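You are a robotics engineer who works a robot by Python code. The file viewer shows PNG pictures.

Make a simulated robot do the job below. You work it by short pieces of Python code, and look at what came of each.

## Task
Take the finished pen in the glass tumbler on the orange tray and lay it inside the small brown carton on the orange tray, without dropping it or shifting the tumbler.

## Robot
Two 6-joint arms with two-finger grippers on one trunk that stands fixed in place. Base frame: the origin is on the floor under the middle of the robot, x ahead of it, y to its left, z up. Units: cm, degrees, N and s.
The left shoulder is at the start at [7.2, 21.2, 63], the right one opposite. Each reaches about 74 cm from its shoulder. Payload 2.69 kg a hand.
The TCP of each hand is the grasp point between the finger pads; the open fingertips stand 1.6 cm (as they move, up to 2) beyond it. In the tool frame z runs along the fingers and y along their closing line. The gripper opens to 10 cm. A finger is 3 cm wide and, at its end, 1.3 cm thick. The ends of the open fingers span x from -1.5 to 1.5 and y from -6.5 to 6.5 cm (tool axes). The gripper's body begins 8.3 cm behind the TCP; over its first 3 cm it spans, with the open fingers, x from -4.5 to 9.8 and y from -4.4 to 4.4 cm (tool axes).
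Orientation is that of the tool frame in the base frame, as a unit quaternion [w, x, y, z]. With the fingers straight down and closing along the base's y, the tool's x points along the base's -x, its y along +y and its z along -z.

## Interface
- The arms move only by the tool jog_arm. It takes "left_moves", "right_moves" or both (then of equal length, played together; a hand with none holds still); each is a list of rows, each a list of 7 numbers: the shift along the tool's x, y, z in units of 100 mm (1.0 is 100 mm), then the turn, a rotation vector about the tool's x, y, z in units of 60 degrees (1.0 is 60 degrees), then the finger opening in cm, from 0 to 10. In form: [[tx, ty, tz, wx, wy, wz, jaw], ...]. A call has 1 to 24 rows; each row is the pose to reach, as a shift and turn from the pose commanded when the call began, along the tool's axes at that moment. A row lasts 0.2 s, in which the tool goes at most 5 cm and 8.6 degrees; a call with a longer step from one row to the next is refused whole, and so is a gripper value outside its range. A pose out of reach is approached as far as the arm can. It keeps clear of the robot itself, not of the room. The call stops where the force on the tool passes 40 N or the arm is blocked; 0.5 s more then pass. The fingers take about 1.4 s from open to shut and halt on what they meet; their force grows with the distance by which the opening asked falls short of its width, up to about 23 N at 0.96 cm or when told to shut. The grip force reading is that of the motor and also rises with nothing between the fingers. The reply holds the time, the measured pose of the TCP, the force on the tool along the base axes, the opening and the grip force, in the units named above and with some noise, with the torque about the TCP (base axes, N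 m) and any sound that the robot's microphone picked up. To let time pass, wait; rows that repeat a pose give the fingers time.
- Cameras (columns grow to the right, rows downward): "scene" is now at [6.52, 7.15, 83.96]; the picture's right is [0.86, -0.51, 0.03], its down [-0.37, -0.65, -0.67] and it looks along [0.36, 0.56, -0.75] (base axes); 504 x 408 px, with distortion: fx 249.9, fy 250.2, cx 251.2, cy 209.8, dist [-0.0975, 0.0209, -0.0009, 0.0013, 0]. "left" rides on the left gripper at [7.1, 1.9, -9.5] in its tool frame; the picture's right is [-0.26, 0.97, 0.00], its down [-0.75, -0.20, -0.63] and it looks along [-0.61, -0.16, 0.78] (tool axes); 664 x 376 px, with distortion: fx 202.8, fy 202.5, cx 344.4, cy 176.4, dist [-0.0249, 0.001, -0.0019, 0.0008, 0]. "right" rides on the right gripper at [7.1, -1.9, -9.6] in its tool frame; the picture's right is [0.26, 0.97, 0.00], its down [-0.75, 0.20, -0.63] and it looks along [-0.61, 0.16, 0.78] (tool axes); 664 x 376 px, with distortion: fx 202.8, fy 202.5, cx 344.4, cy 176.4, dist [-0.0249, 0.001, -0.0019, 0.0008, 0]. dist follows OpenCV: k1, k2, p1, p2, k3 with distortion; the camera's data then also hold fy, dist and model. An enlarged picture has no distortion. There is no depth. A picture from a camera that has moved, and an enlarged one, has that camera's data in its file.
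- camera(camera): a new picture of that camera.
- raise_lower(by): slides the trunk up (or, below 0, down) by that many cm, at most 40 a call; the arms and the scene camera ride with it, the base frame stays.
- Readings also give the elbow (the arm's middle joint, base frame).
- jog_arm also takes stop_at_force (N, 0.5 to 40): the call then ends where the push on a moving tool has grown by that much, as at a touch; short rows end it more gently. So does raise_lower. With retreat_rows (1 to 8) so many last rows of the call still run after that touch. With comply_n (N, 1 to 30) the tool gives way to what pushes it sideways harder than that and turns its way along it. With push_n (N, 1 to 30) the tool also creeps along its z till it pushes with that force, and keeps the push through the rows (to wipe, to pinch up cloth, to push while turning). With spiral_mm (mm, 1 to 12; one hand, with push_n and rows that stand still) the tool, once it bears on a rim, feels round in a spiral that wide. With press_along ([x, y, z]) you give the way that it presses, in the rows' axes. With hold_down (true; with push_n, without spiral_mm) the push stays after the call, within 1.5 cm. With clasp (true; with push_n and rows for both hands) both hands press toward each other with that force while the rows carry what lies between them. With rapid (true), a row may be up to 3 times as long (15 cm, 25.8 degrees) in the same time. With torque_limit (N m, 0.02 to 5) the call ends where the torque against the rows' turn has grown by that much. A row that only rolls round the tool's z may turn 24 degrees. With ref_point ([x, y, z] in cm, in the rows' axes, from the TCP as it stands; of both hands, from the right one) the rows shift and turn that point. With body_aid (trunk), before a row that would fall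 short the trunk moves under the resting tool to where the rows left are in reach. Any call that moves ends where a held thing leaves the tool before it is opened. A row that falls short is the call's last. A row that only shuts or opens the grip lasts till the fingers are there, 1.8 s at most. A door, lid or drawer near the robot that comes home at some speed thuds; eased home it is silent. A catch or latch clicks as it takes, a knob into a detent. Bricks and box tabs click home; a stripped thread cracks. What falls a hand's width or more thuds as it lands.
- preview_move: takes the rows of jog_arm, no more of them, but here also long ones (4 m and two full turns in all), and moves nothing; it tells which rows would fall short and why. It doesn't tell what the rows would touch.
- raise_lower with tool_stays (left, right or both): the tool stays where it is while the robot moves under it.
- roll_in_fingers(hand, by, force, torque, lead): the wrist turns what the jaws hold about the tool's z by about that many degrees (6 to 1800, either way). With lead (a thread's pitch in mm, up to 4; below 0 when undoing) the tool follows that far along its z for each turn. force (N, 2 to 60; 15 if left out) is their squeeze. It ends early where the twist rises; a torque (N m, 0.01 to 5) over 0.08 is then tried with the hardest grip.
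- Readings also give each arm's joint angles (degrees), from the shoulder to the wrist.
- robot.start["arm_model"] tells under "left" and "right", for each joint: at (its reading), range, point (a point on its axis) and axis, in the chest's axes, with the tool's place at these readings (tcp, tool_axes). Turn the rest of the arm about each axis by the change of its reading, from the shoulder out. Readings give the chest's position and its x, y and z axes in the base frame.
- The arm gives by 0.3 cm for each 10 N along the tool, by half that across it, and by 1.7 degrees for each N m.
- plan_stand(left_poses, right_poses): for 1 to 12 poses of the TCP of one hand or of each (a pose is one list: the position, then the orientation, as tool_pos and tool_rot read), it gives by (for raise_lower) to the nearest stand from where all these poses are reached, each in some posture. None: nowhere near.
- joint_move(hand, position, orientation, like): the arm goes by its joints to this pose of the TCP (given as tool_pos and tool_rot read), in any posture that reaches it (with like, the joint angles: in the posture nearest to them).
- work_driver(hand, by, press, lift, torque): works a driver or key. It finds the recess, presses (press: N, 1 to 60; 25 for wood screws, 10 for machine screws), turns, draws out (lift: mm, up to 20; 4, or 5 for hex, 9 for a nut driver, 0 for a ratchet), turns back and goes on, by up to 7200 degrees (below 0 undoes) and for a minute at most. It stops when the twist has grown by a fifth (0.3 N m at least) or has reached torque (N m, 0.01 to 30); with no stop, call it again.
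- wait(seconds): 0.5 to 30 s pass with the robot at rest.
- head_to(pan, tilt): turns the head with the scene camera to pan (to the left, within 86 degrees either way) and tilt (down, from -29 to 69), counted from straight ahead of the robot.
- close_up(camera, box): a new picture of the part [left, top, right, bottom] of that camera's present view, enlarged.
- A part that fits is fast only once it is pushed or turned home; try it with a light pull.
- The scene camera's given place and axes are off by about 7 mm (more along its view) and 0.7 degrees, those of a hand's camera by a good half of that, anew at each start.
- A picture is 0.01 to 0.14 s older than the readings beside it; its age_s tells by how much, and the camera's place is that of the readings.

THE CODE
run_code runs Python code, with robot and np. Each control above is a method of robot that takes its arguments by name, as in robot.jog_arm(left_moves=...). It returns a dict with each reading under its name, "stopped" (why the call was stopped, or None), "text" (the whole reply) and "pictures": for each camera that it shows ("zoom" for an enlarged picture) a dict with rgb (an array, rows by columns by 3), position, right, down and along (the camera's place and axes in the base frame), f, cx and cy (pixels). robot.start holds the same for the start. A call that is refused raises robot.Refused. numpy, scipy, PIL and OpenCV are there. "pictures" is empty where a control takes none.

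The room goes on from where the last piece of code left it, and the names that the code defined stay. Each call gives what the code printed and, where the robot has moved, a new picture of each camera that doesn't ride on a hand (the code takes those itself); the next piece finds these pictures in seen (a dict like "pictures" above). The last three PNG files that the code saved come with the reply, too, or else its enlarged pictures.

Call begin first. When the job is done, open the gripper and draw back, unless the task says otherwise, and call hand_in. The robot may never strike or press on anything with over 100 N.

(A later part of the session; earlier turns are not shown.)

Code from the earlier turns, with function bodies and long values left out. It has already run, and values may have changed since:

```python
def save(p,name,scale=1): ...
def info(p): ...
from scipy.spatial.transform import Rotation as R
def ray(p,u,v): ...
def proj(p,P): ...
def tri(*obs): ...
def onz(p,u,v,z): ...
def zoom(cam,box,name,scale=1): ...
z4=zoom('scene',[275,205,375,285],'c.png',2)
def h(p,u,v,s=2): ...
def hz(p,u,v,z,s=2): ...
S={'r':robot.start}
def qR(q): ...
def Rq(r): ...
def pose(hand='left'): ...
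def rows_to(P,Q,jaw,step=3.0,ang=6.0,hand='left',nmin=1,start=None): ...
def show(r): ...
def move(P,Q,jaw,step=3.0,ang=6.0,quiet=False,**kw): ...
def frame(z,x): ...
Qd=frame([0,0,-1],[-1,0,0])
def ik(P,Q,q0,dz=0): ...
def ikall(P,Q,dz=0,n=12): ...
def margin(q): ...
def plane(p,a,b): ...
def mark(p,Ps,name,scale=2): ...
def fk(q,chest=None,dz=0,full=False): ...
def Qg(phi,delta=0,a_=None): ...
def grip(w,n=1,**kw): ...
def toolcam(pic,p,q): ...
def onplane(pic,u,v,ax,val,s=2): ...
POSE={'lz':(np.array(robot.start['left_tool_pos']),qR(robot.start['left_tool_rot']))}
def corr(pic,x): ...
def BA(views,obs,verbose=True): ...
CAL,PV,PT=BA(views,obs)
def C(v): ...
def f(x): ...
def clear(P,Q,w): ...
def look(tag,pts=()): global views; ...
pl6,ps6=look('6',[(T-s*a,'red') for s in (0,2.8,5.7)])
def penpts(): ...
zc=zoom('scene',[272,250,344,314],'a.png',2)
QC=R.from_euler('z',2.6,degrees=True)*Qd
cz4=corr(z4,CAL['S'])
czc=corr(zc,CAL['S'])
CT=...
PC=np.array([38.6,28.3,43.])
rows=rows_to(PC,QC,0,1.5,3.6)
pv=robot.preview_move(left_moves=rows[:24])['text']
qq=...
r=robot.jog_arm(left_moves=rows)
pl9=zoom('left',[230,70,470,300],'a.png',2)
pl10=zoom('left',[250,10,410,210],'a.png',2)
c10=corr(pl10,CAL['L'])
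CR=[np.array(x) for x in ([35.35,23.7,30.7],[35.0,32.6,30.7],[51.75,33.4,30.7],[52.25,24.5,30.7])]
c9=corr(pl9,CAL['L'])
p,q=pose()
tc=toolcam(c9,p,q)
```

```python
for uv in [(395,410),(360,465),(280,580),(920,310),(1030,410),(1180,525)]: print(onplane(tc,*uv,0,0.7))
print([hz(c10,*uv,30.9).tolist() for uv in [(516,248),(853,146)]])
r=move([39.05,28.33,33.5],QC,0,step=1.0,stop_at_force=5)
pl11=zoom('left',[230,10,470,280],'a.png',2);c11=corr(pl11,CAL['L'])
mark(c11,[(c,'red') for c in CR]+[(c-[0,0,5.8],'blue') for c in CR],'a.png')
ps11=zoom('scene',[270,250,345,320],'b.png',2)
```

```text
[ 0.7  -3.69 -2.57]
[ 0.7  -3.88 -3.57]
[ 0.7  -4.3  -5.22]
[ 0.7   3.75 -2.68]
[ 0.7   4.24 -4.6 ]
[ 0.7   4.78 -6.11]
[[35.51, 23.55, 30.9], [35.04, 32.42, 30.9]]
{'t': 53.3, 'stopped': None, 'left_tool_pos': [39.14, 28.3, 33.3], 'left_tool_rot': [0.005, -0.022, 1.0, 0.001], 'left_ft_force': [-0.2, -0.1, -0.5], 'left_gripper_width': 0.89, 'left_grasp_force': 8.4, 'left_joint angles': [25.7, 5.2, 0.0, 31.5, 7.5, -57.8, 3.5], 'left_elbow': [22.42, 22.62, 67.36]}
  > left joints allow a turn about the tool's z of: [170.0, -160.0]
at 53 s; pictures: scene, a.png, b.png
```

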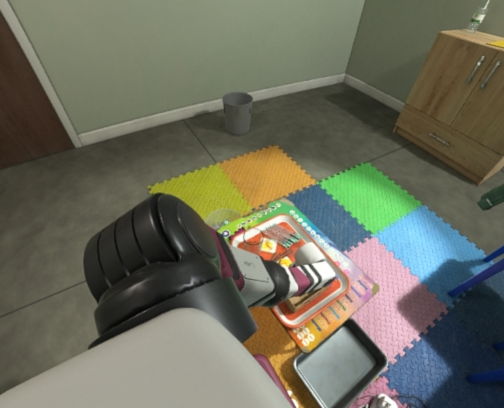

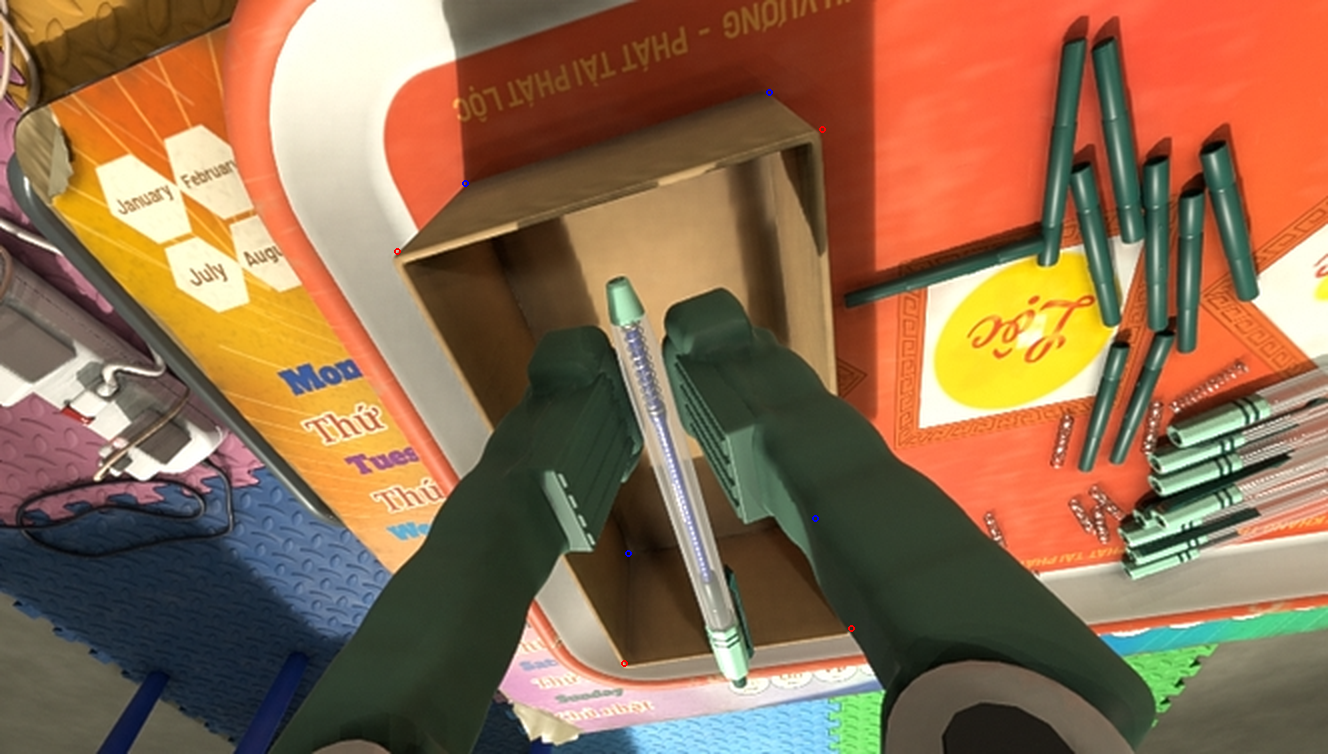

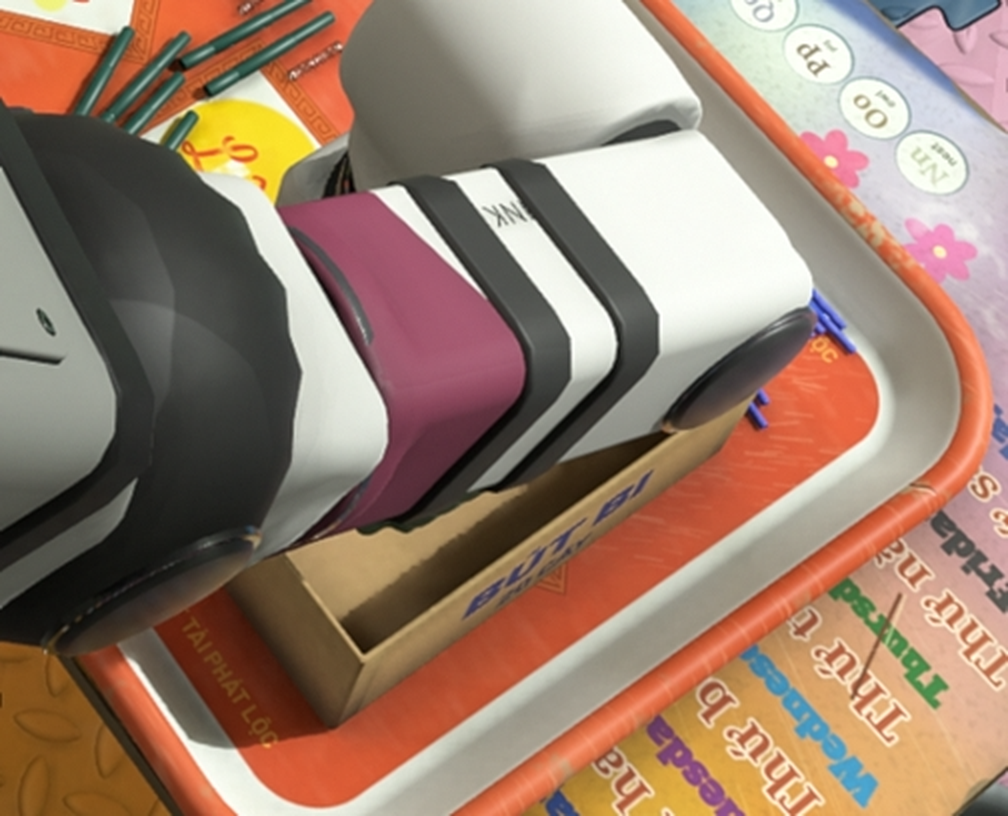

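```python
p6,q6=POSE['6'];ts=toolcam(corr(ps6,CAL['S']),p6,q6);print(ts['position'])
for x in (0.5,0.9):
    print('x',x)
    print(' upper',[onplane(ts,*uv,0,x).tolist() for uv in [(600,220),(720,214),(800,211),(905,208)]])
    print(' lower',[onplane(ts,*uv,0,-x).tolist() for uv in [(540,625),(660,700),(740,750),(830,800)]])
    print(' hand R',[onplane(tc,*uv,0,x).tolist() for uv in [(920,310),(1030,410),(1180,525)]])
    print(' hand L',[onplane(tc,*uv,0,x).tolist() for uv in [(395,410),(360,465),(280,580)]])
print(tri(h(c10,516,248),h(c11,395,260),h(cz4,372,615)),tri(h(c10,853,146),h(c11,820,135),h(cz4,145,364)),tri(h(c9,626,403),h(c11,625,665),h(cz4,830,319)),tri(h(c11,857,633),h(cz4,590,108)))
print('inner',[hz(c11,*uv,30.9).tolist() for uv in [(405,263),(810,143),(490,425),(828,380),(640,662),(840,634)]])
print('floor corner',tri(h(c11,630,552),h(czc,790,440)))
for z in (24.8,25,25.2): print(hz(c11,630,552,z))
```

```text
[ 60.86693958 -21.99714621 -43.03666629]
x 0.5
 upper [[0.5, 3.06, 0.77], [0.5, 3.57, -1.26], [0.5, 3.89, -2.59], [0.5, 4.28, -4.32]]
 lower [[-0.5, -3.28, -0.67], [-0.5, -3.93, -3.23], [-0.5, -4.36, -4.88], [-0.5, -4.73, -6.64]]
 hand R [[0.5, 3.82, -2.44], [0.5, 4.33, -4.43], [0.5, 4.89, -5.99]]
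 hand L [[0.5, -3.88, -2.33], [0.5, -4.08, -3.37], [0.5, -4.51, -5.08]]
x 0.9
 upper [[0.9, 2.9, 0.48], [0.9, 3.4, -1.54], [0.9, 3.72, -2.86], [0.9, 4.11, -4.58]]
 lower [[-0.9, -3.16, -0.4], [-0.9, -3.82, -2.97], [-0.9, -4.24, -4.63], [-0.9, -4.62, -6.4]]
 hand R [[0.9, 3.67, -2.92], [0.9, 4.15, -4.77], [0.9, 4.67, -6.23]]
 hand L [[0.9, -3.5, -2.81], [0.9, -3.68, -3.78], [0.9, -4.09, -5.37]]
(array([35.42, 23.66, 30.97]), [0.11, 0.03, 0.11]) (array([35.04, 32.51, 30.74]), [0.07, 0.04, 0.05]) (array([52.31, 24.52, 30.73]), [0.08, 0.02, 0.07]) (array([51.72, 33.43, 30.85]), [0.12, 0.12])
inner [[35.56, 23.83, 30.9], [35.13, 32.32, 30.9], [39.91, 23.93, 30.9], [40.43, 32.6, 30.9], [51.94, 25.2, 30.9], [51.7, 32.91, 30.9]]
floor corner (array([52.68, 24.26, 24.17]), [0.25, 0.25])
[52.26 24.58 24.8 ]
[52.04 24.63 25.  ]
[51.82 24.69 25.2 ]
at 53 s; pictures: none, as the robot has not moved
```

```python
r=robot.raise_lower(by=-9,tool_stays='left');S['r']=r;show(r)
QP=R.from_euler('z',2.8,degrees=True)*R.from_euler('y',3,degrees=True)*Qd
r=move([38.85,28.25,33.3],QP,0,step=0.5,ang=1)
r=move([38.85,28.25,32.6],QP,0,step=0.4,stop_at_force=3)
pl12=zoom('left',[230,20,470,290],'a.png',2);c12=corr(pl12,CAL['L'])
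p,q=pose();POSE['12']=(p,q)
print('pen ends',p+q.apply([2.75,0,.93]),p+q.apply([-12.3,0,.9]))
```

```text
{'t': 55.6, 'stopped': None, 'left_tool_pos': [39.43, 28.28, 33.39], 'left_tool_rot': [0.0, -0.021, 1.0, 0.002], 'left_ft_force': [-0.2, -0.3, -0.1], 'left_gripper_width': 0.89, 'left_grasp_force': 8.3, 'left_joint angles': [15.1, 5.4, 0.0, 72.7, 5.7, -89.1, 5.2], 'left_elbow': [17.27, 23.37, 55.68]}
{'t': 57.3, 'stopped': None, 'left_tool_pos': [38.6, 28.31, 33.19], 'left_tool_rot': [-0.025, -0.024, 0.999, -0.002], 'left_ft_force': [-0.1, 0.6, -0.4], 'left_gripper_width': 0.89, 'left_grasp_force': 8.3, 'left_joint angles': [15.8, 5.9, 0.0, 71.5, 7.0, -91.4, 5.3], 'left_elbow': [17.61, 23.6, 55.85]}
  > left joints allow a turn about the tool's z of: [170.0, -160.0]
{'t': 58.1, 'stopped': None, 'left_tool_pos': [38.89, 28.28, 32.52], 'left_tool_rot': [-0.026, -0.023, 0.999, -0.004], 'left_ft_force': [-0.3, -0.5, -0.4], 'left_gripper_width': 0.89, 'left_grasp_force': 7.7, 'left_joint angles': [16.5, 5.7, 0.0, 68.9, 6.8, -89.6, 5.3], 'left_elbow': [18.28, 23.5, 55.85]}
  > left joints allow a turn about the tool's z of: [170.0, -160.0]
pen ends [36.09845466 28.14554906 31.73476275] [51.11371005 28.83483826 30.97952371]
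at 58 s; pictures: scene, a.png
```

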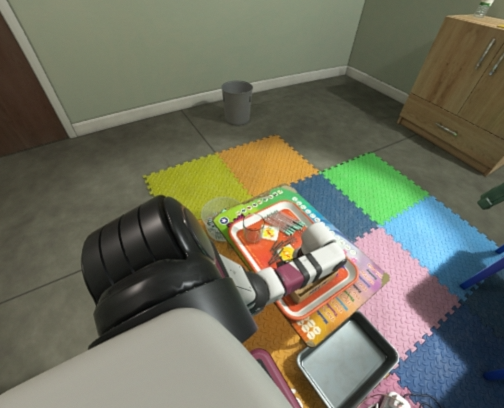

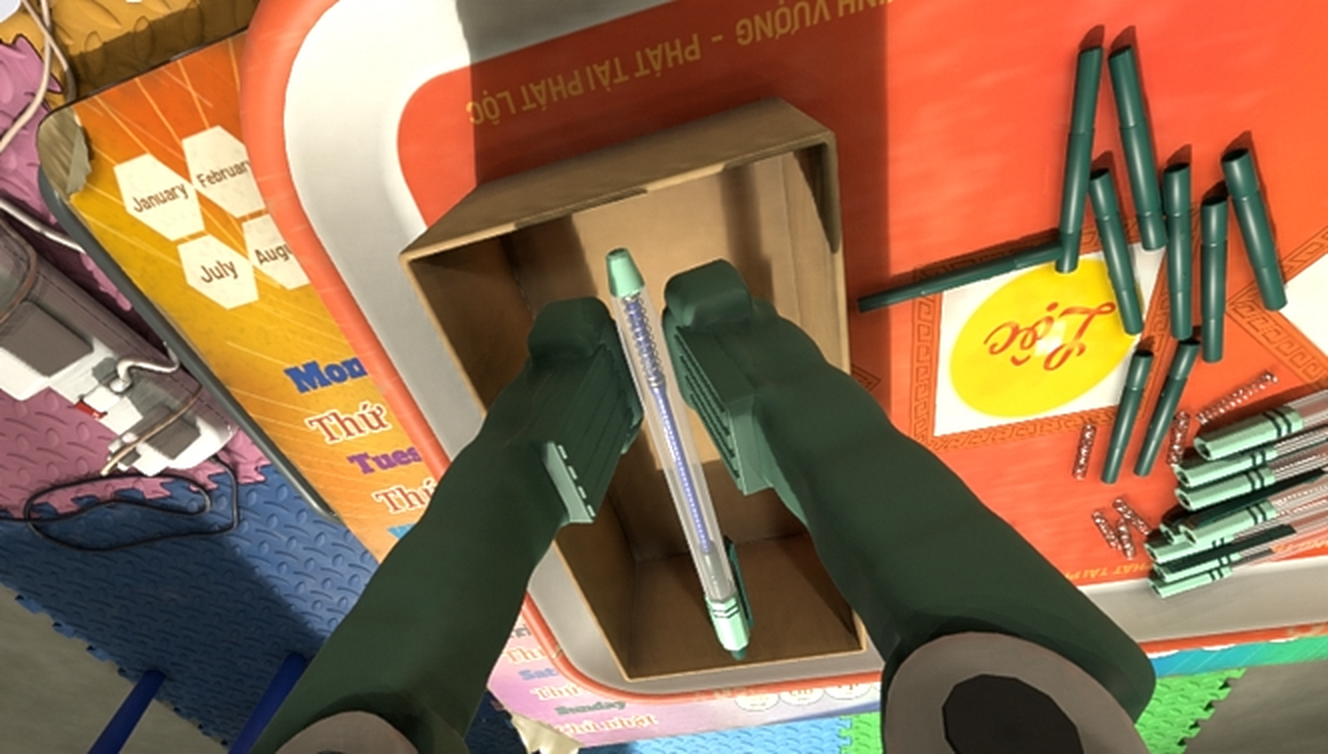

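```python
print([hz(c12,*uv,30.85).tolist() for uv in [(738,657),(740,665),(409,261),(824,141),(485,400),(843,365)]])
r=move([38.82,28.25,30.0],QP,0,step=0.4,stop_at_force=2.5)
pl13=zoom('left',[210,20,490,300],'a.png',2);c13=corr(pl13,CAL['L'])
p,q=pose();POSE['13']=(p,q)
```

```text
[[51.63, 28.69, 30.85], [52.16, 28.7, 30.85], [35.67, 23.58, 30.85], [35.17, 32.2, 30.85], [39.29, 23.83, 30.85], [40.04, 32.51, 30.85]]
{'t': 60.1, 'stopped': None, 'left_tool_pos': [38.8, 28.36, 30.08], 'left_tool_rot': [-0.028, -0.024, 0.999, 0.002], 'left_ft_force': [0.4, 0.9, -0.2], 'left_gripper_width': 0.89, 'left_grasp_force': 8.1, 'left_joint angles': [18.2, 5.3, 0.0, 60.1, 6.0, -82.8, 5.2], 'left_elbow': [19.07, 22.98, 56.16]}
  > left joints allow a turn about the tool's z of: [170.0, -160.0]
at 60 s; pictures: scene, a.png
```

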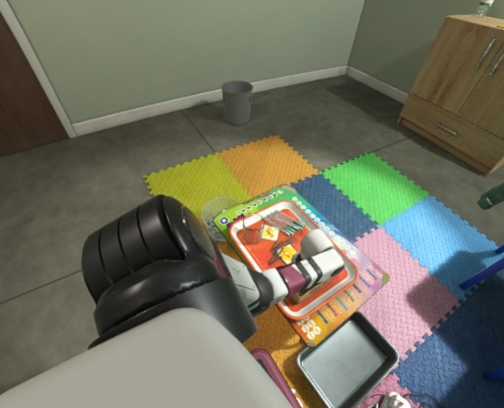

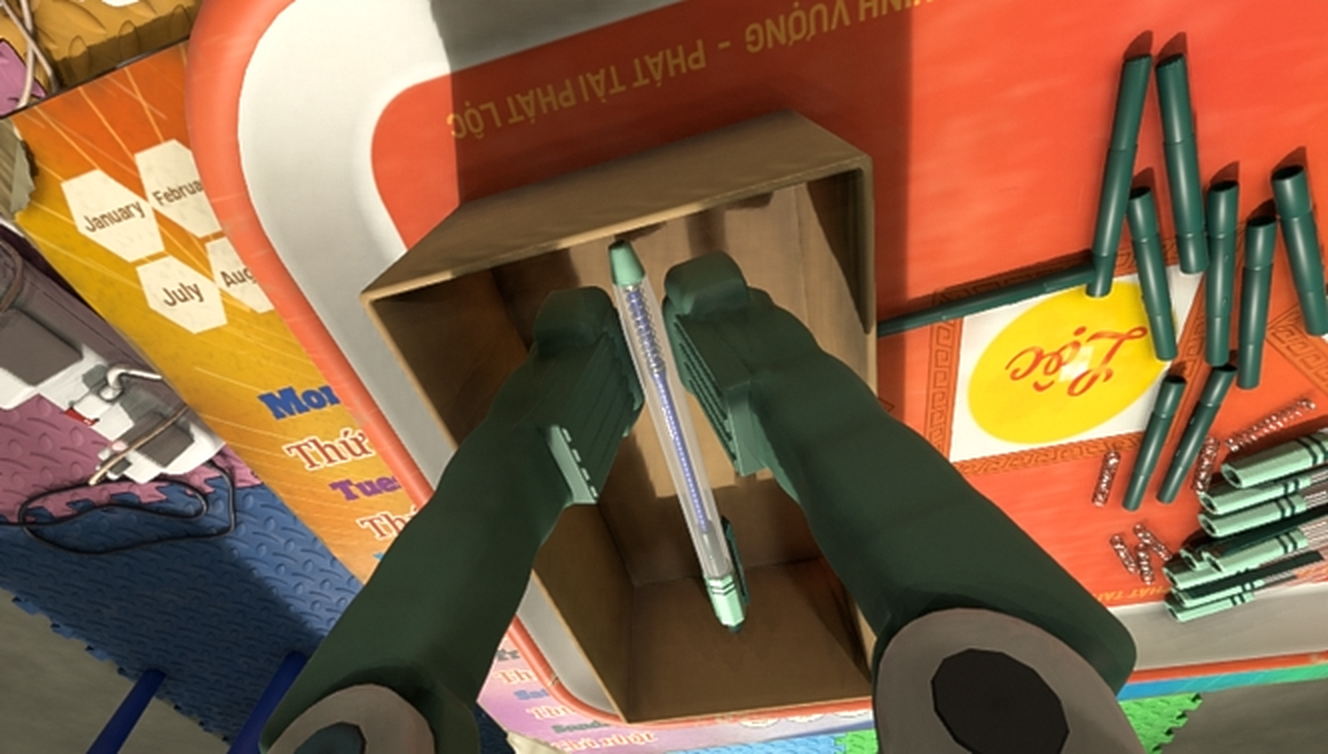

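```python
def centre(c,L,Rr):
    p,q=pose()
    out=[]
    for pts_ in (L,Rr):
        A=np.array([q.inv().apply(hz(c,*uv,30.85)-p) for uv in pts_]);out.append(A[0,1]+(A[1,1]-A[0,1])*(0-A[0,0])/(A[1,0]-A[0,0]))
    return np.round(out,2)
print(centre(c13,[(372,301),(458,447)],[(863,165),(871,385)]))
r=move([38.82,28.2,28.3],QP,0,step=0.3,stop_at_force=2.5)
pl14=zoom('left',[210,20,490,300],'a.png',2);c14=corr(pl14,CAL['L'])
p,q=pose();POSE['14']=(p,q)
```

```text
[-4.62  4.26]
{'t': 62.3, 'stopped': None, 'left_tool_pos': [38.89, 28.16, 28.28], 'left_tool_rot': [-0.024, -0.024, 0.999, 0.002], 'left_ft_force': [0.3, 0.2, -0.5], 'left_gripper_width': 0.89, 'left_grasp_force': 7.9, 'left_joint angles': [19.4, 4.9, 0.0, 53.5, 5.9, -76.9, 5.0], 'left_elbow': [19.61, 23.02, 56.67]}
  > left joints allow a turn about the tool's z of: [170.0, -160.0]
at 62 s; pictures: scene, a.png
```

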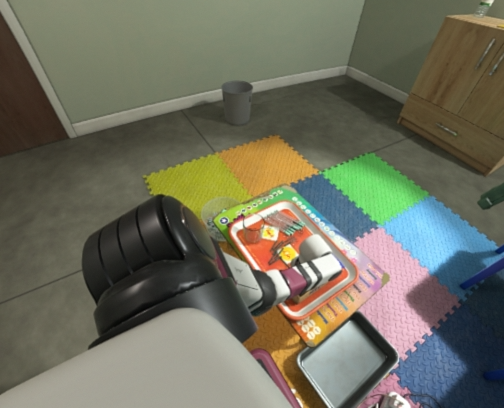

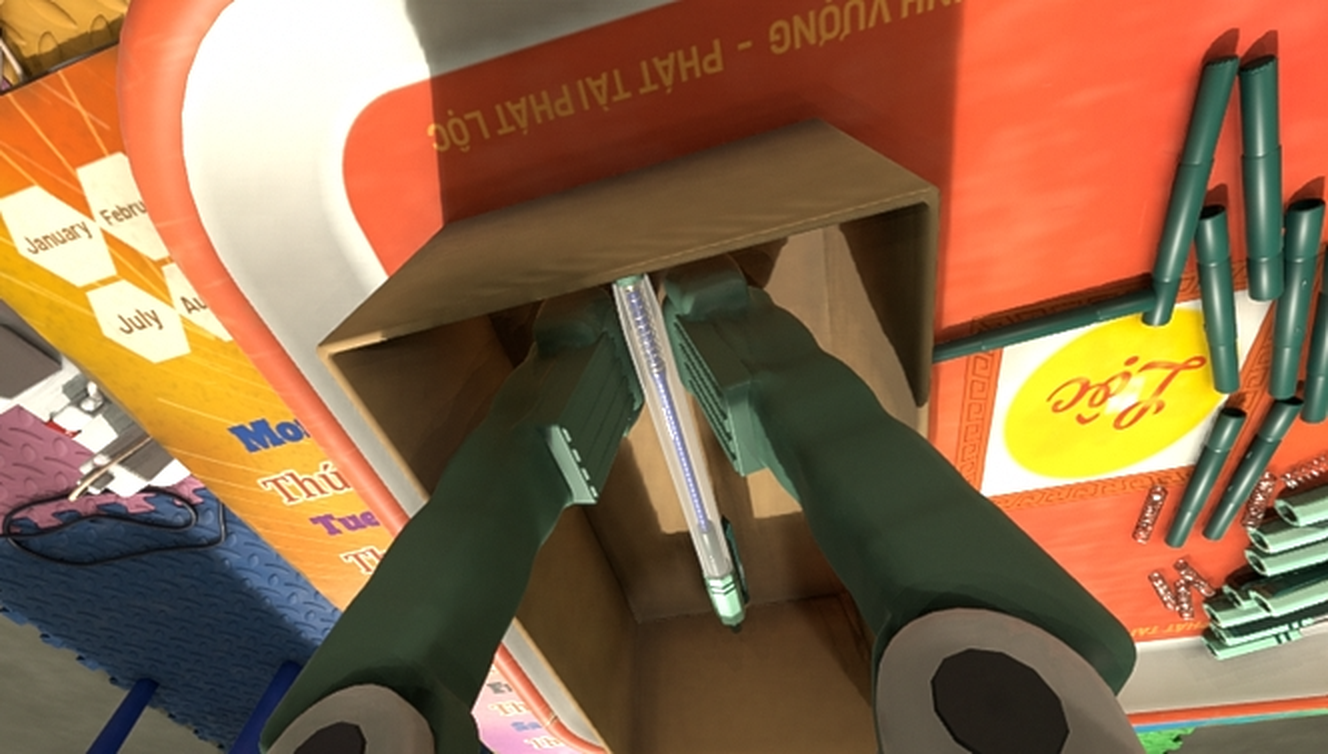

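```python
print(centre(c14,[(331,352),(428,494)],[(927,204),(921,420)]))
r=move([38.8,28.18,27.2],QP,0,step=0.15,stop_at_force=2.0)
r=robot.wait(seconds=0.8);S['r']=r;show(r)
pl15=zoom('left',[210,20,490,300],'a.png',2);c15=corr(pl15,CAL['L'])
pe=zoom('left',[320,200,420,290],'b.png',2)
```

```text
[-4.39  4.54]
{'t': 64.2, 'stopped': None, 'left_tool_pos': [38.87, 28.05, 27.26], 'left_tool_rot': [-0.026, -0.028, 0.999, -0.004], 'left_ft_force': [-0.6, 0.1, -0.9], 'left_gripper_width': 0.83, 'left_grasp_force': 7.7, 'left_joint angles': [21.1, 5.3, 0.0, 48.3, 7.3, -73.5, 4.9], 'left_elbow': [20.25, 23.18, 57.14]}
  > left joints allow a turn about the tool's z of: [170.0, -160.0]
{'t': 65.0, 'stopped': None, 'left_tool_pos': [38.92, 28.11, 27.12], 'left_tool_rot': [-0.027, -0.028, 0.999, -0.004], 'left_ft_force': [-0.7, -0.6, -0.6], 'left_gripper_width': 0.83, 'left_grasp_force': 7.3, 'left_joint angles': [21.0, 5.3, 0.0, 48.3, 7.3, -73.5, 4.9], 'left_elbow': [20.36, 23.2, 57.3]}
at 65 s; pictures: scene, a.png, b.png
```

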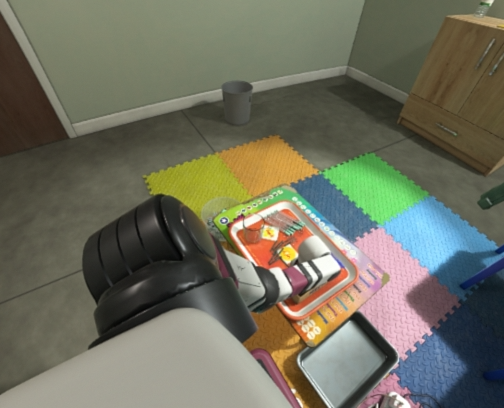

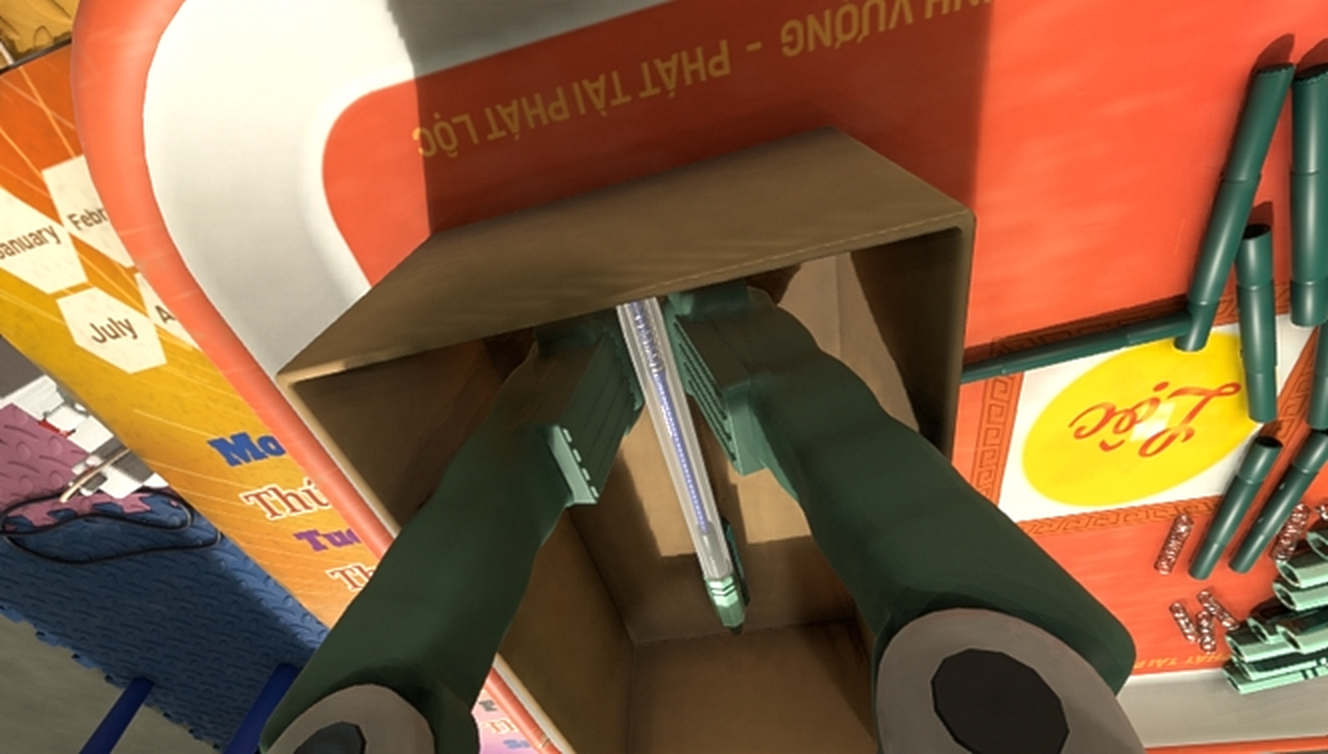

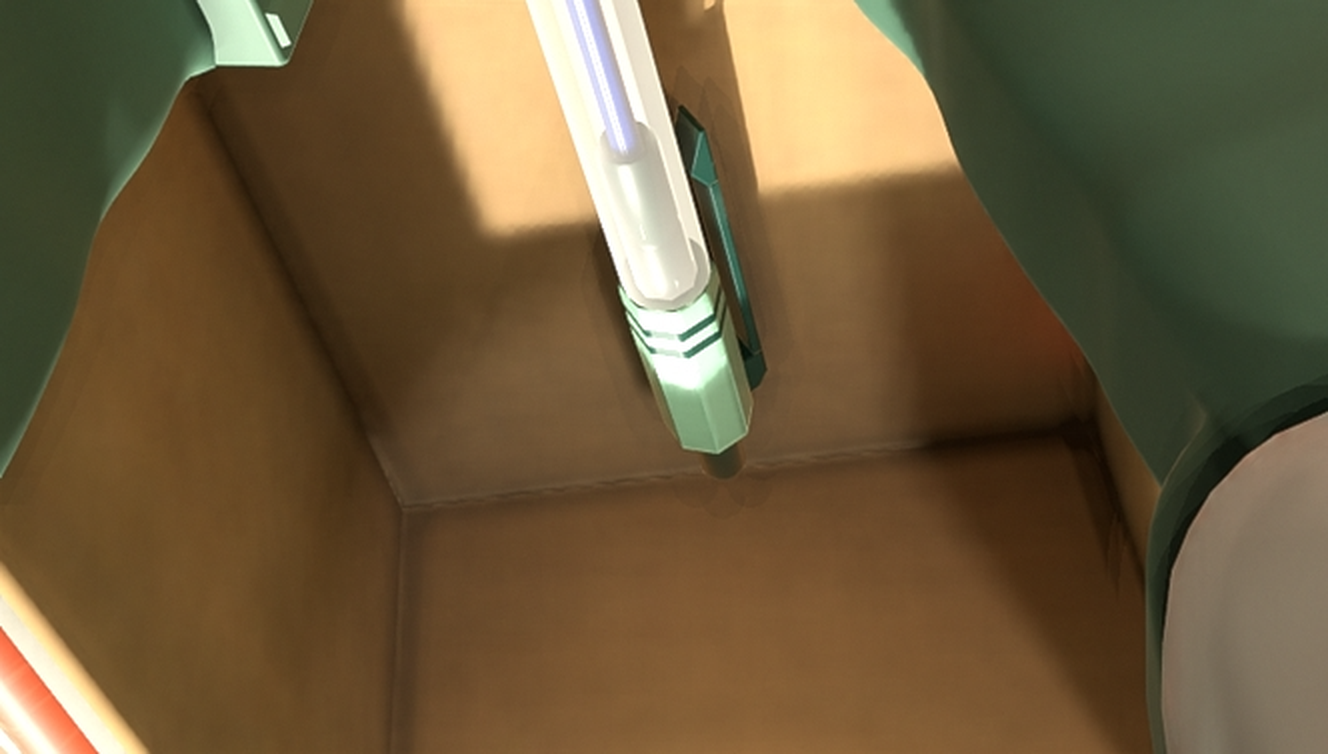

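```python
print(centre(c15,[(290,385),(400,525)],[(961,226),(946,450)]))
r=robot.jog_arm(left_moves=[[0,0.002,0.008,0,0,0,0],[0,0.004,0.016,0,0,0,0],[0,0.005,0.024,0,0,0,0]],stop_at_force=1.5);S['r']=r;show(r)
r=robot.wait(seconds=0.8);S['r']=r;show(r)
pe2=zoom('left',[320,200,420,290],'b.png',2)
pl16=zoom('left',[210,20,490,300],'a.png',2)
```

```text
[-4.43  4.47]
{'t': 66.0, 'stopped': None, 'left_tool_pos': [38.86, 28.13, 27.16], 'left_tool_rot': [-0.026, -0.028, 0.999, -0.004], 'left_ft_force': [-0.4, 0.3, 1.2], 'left_gripper_width': 0.83, 'left_grasp_force': 7.7, 'left_joint angles': [21.0, 5.3, 0.0, 48.2, 7.3, -73.3, 4.8], 'left_elbow': [20.32, 23.0, 57.02]}
  > left joints allow a turn about the tool's z of: [170.0, -160.0]
{'t': 66.8, 'stopped': None, 'left_tool_pos': [38.81, 28.15, 27.15], 'left_tool_rot': [-0.027, -0.028, 0.999, -0.005], 'left_ft_force': [0.7, -0.9, 0.9], 'left_gripper_width': 0.83, 'left_grasp_force': 7.7, 'left_joint angles': [21.0, 5.3, 0.0, 48.1, 7.2, -73.3, 4.8], 'left_elbow': [20.32, 23.0, 57.02]}
at 67 s; pictures: scene, b.png, a.png
```

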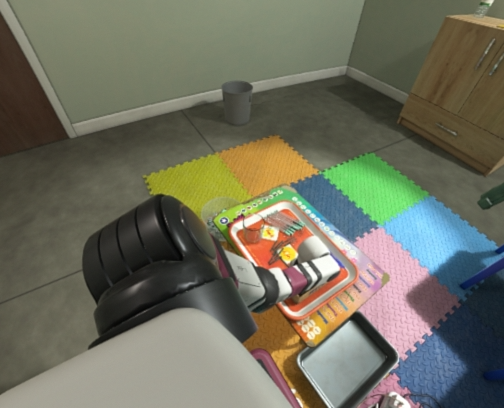

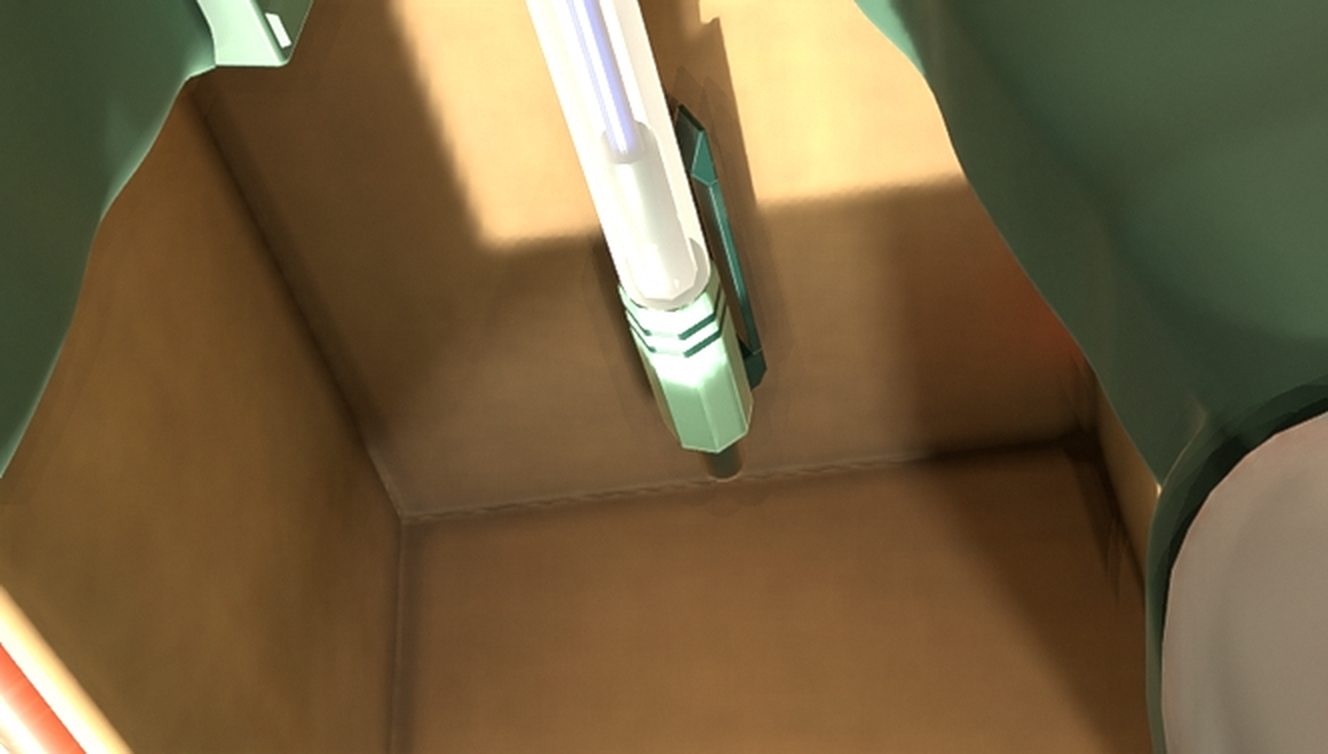

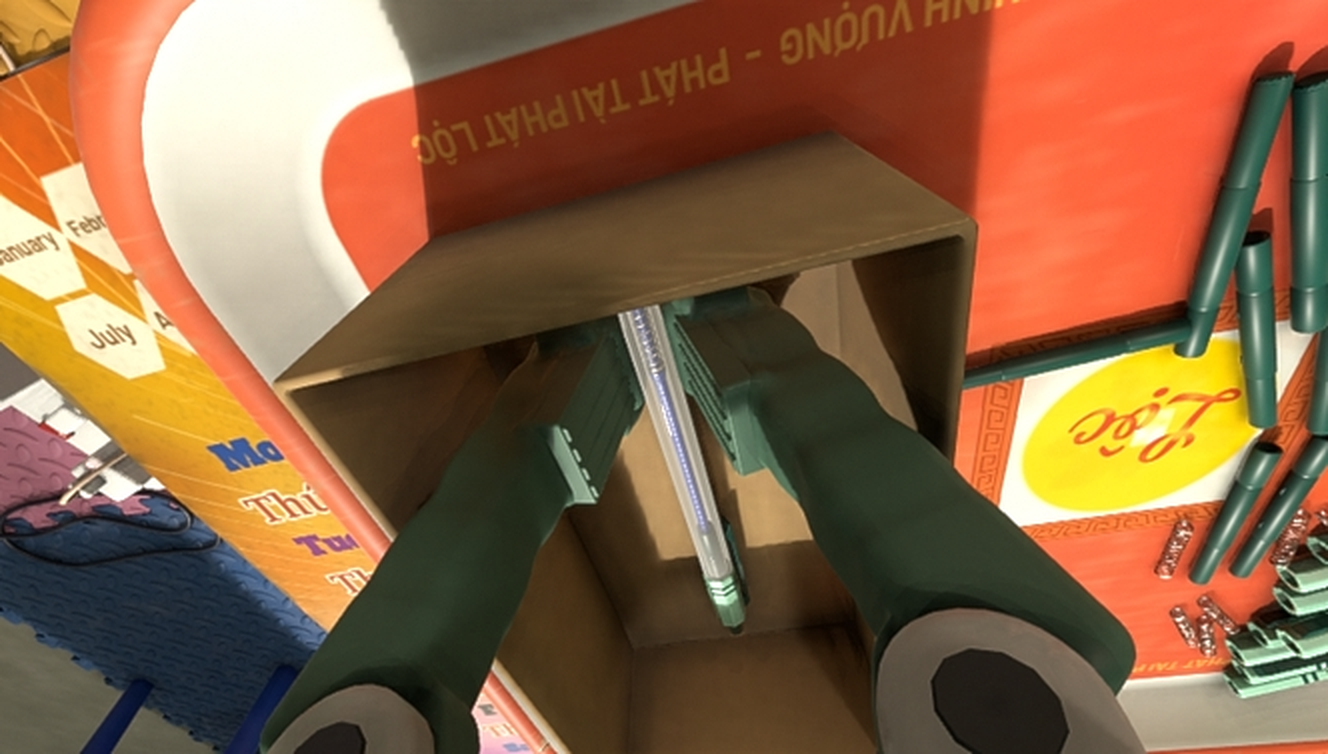

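```python
r=robot.jog_arm(left_moves=[[0,0,0.008,0,0,0,0],[0,0,0.016,0,0,0,0],[0,0,0.025,0,0,0,0]],stop_at_force=2);S['r']=r;show(r)
r=robot.wait(seconds=1.2);S['r']=r;show(r);print(r['left_ft_torque'])
pe3=zoom('left',[320,200,420,290],'b.png',2)
pl17=zoom('left',[210,20,490,300],'a.png',2)
```

```text
{'t': 67.7, 'stopped': "stopped in row 2 (left hand): the force on the tool changed by as much as was asked; the commanded pose now lies on the row's line, as far along as the tool got", 'left_tool_pos': [38.65, 28.23, 27.16], 'left_tool_rot': [-0.029, -0.028, 0.999, -0.004], 'left_ft_force': [1.0, 0.9, 1.2], 'left_gripper_width': 0.83, 'left_grasp_force': 7.4, 'left_joint angles': [20.9, 5.3, 0.0, 48.1, 7.3, -73.5, 4.8], 'left_elbow': [20.32, 23.0, 57.02]}
  > left joints allow a turn about the tool's z of: [170.0, -160.0]
  > stopped in row 2 (left hand): the force on the tool changed by as much as was asked; the commanded pose now lies on the row's line, as far along as the tool got
{'t': 68.9, 'stopped': None, 'left_tool_pos': [38.69, 28.17, 27.14], 'left_tool_rot': [-0.028, -0.028, 0.999, -0.005], 'left_ft_force': [1.0, -0.9, 3.2], 'left_gripper_width': 0.83, 'left_grasp_force': 7.5, 'left_joint angles': [21.1, 5.4, 0.0, 47.8, 7.4, -73.2, 4.7], 'left_elbow': [20.24, 22.9, 57.1]}
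[-0.03, -0.03, 0.0]
at 69 s; pictures: scene, b.png, a.png
```

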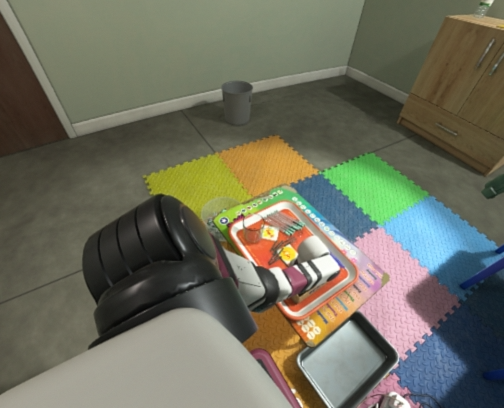

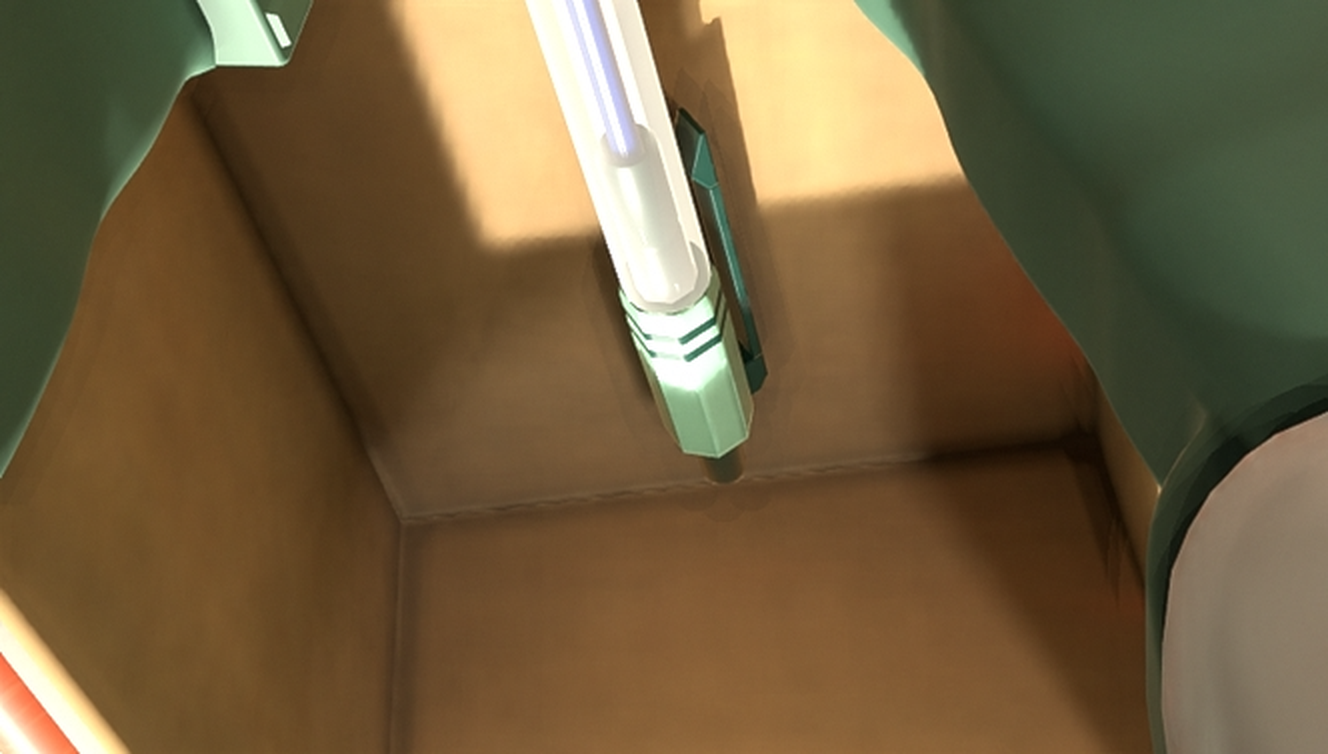

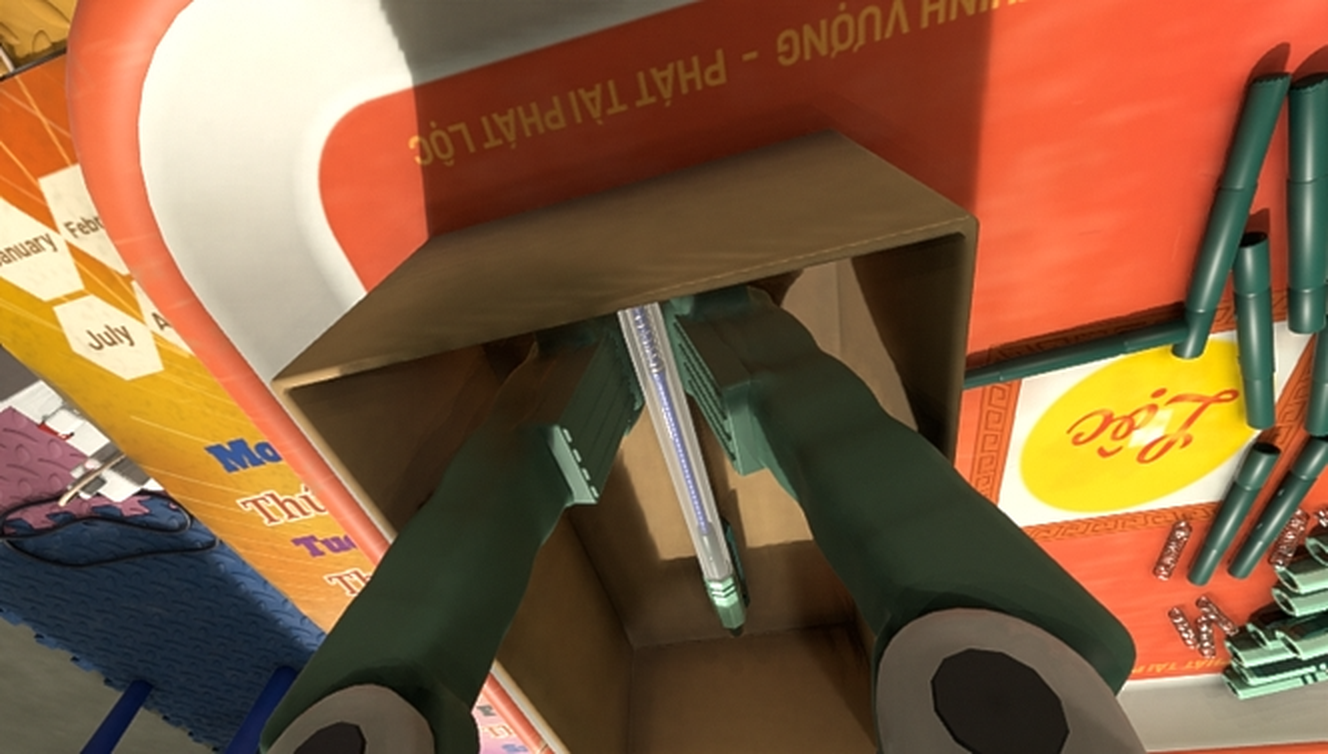

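```python
r=robot.jog_arm(left_moves=[[0,0,-0.012,0,0,0,0]]*2);S['r']=r;show(r)
r=robot.jog_arm(left_moves=[[0,0,0,0,0,0,w] for w in (0.6,1.0,1.35,1.7,1.7)]);S['r']=r;show(r)
r=robot.wait(seconds=1.0);S['r']=r;show(r)
pl18=zoom('left',[210,20,490,300],'a.png',2)
```

```text
{'t': 69.5, 'stopped': None, 'left_tool_pos': [38.7, 28.11, 27.27], 'left_tool_rot': [-0.028, -0.028, 0.999, -0.005], 'left_ft_force': [-0.2, 0.4, 0.3], 'left_gripper_width': 0.83, 'left_grasp_force': 7.8, 'left_joint angles': [20.9, 5.4, 0.0, 48.4, 7.3, -73.7, 4.8], 'left_elbow': [20.39, 23.1, 57.25]}
  > left joints allow a turn about the tool's z of: [170.0, -160.0]
{'t': 70.7, 'stopped': None, 'left_tool_pos': [38.67, 28.07, 27.26], 'left_tool_rot': [-0.027, -0.027, 0.999, -0.002], 'left_ft_force': [0.6, 0.0, 3.2], 'left_gripper_width': 1.73, 'left_grasp_force': 0.0, 'left_joint angles': [20.8, 5.2, 0.0, 48.5, 6.8, -73.5, 4.9], 'left_elbow': [20.23, 23.0, 56.86]}
  > left joints allow a turn about the tool's z of: [170.0, -160.0]
{'t': 71.7, 'stopped': None, 'left_tool_pos': [38.62, 28.1, 27.09], 'left_tool_rot': [-0.027, -0.027, 0.999, -0.002], 'left_ft_force': [1.4, -0.3, 3.9], 'left_gripper_width': 1.73, 'left_grasp_force': 0.0, 'left_joint angles': [20.8, 5.2, 0.0, 48.5, 6.8, -73.5, 4.9], 'left_elbow': [20.23, 23.0, 56.86]}
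at 72 s; pictures: scene, a.png
```

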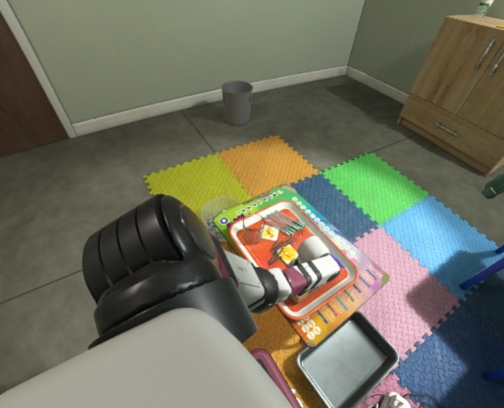

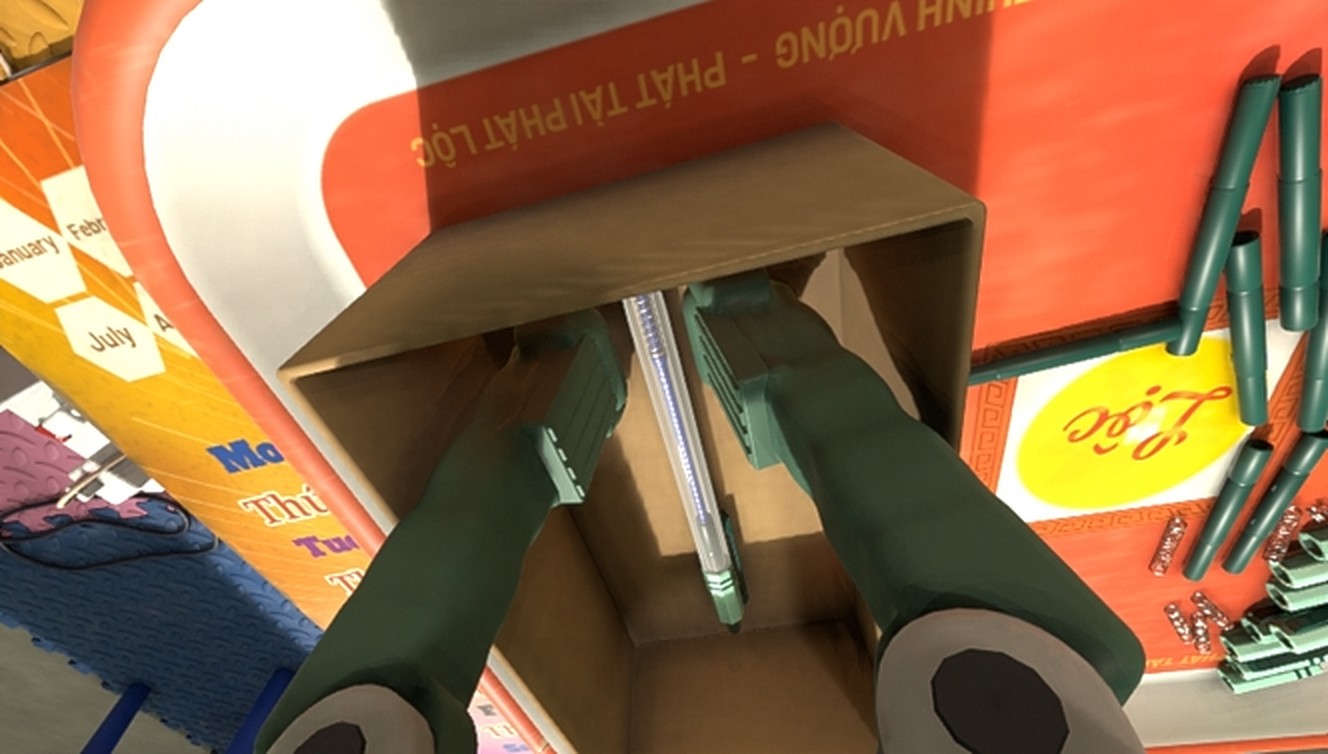

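```python
p,q=pose()
r=move(p+[0,0,2.0],q,1.7,step=0.3)
pl19=zoom('left',[210,20,490,300],'a.png',2)
```

```text
{'t': 74.3, 'stopped': None, 'left_tool_pos': [38.6, 28.13, 29.07], 'left_tool_rot': [-0.03, -0.028, 0.999, -0.003], 'left_ft_force': [0.8, 0.4, 0.8], 'left_gripper_width': 1.73, 'left_grasp_force': 0.0, 'left_joint angles': [18.9, 5.4, 0.0, 56.6, 6.8, -80.0, 5.3], 'left_elbow': [19.43, 23.33, 56.45]}
  > left joints allow a turn about the tool's z of: [170.0, -160.0]
at 74 s; pictures: scene, a.png
```

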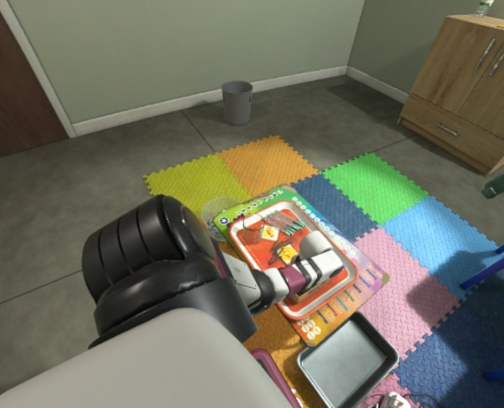

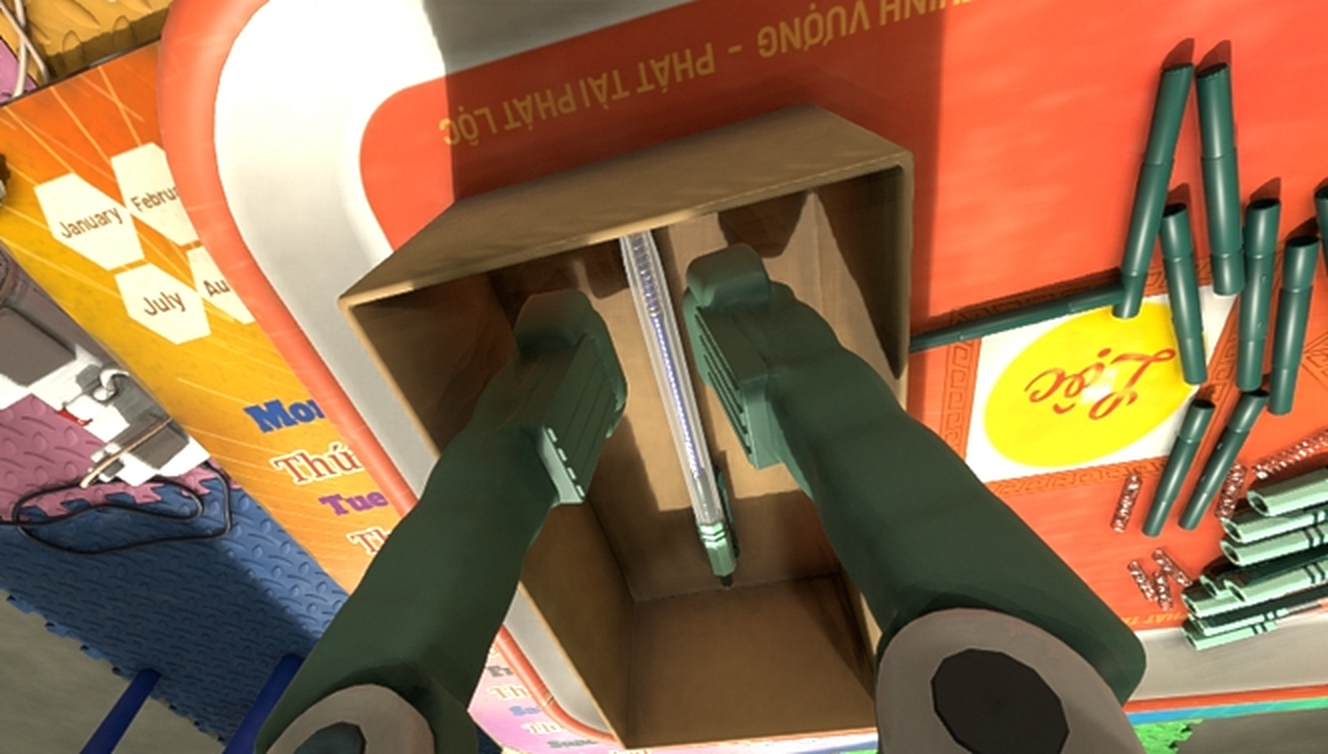

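```python
p,q=pose()
r=move(p+[0,0,7.0],q,1.7,step=0.8)
r=robot.raise_lower(by=12);S['r']=r
grip(10,2)
pl20=zoom('left',[250,0,440,190],'a.png',2)
p,q=pose()
Pw=np.array([30,50,56.]);Qw=R.from_euler('x',35,degrees=True)*Qd
print(robot.preview_move(left_moves=rows_to(Pw,Qw,10,2,4))['text'])
```

```text
{'t': 76.6, 'stopped': None, 'left_tool_pos': [38.72, 28.01, 36.17], 'left_tool_rot': [-0.029, -0.029, 0.999, -0.003], 'left_ft_force': [0.5, -0.8, -0.6], 'left_gripper_width': 1.73, 'left_grasp_force': 0.2, 'left_joint angles': [15.6, 6.0, 0.0, 78.8, 7.1, -98.9, 6.8], 'left_elbow': [17.77, 23.64, 56.01]}
  > left joints allow a turn about the tool's z of: [170.0, -160.0]
{'t': 81.2, 'stopped': None, 'left_tool_pos': [38.83, 28.1, 48.0], 'left_tool_rot': [-0.025, -0.029, 0.999, -0.004], 'left_ft_force': [-0.4, -0.8, 0.2], 'left_gripper_width': 10.02, 'left_grasp_force': 0.1, 'left_joint angles': [16.2, 6.1, 0.0, 77.9, 7.4, -98.3, 6.8], 'left_elbow': [17.76, 23.73, 67.79]}
  > left joints allow a turn about the tool's z of: [170.0, -160.0]
every row is in reach
at 81 s; pictures: scene, a.png
```

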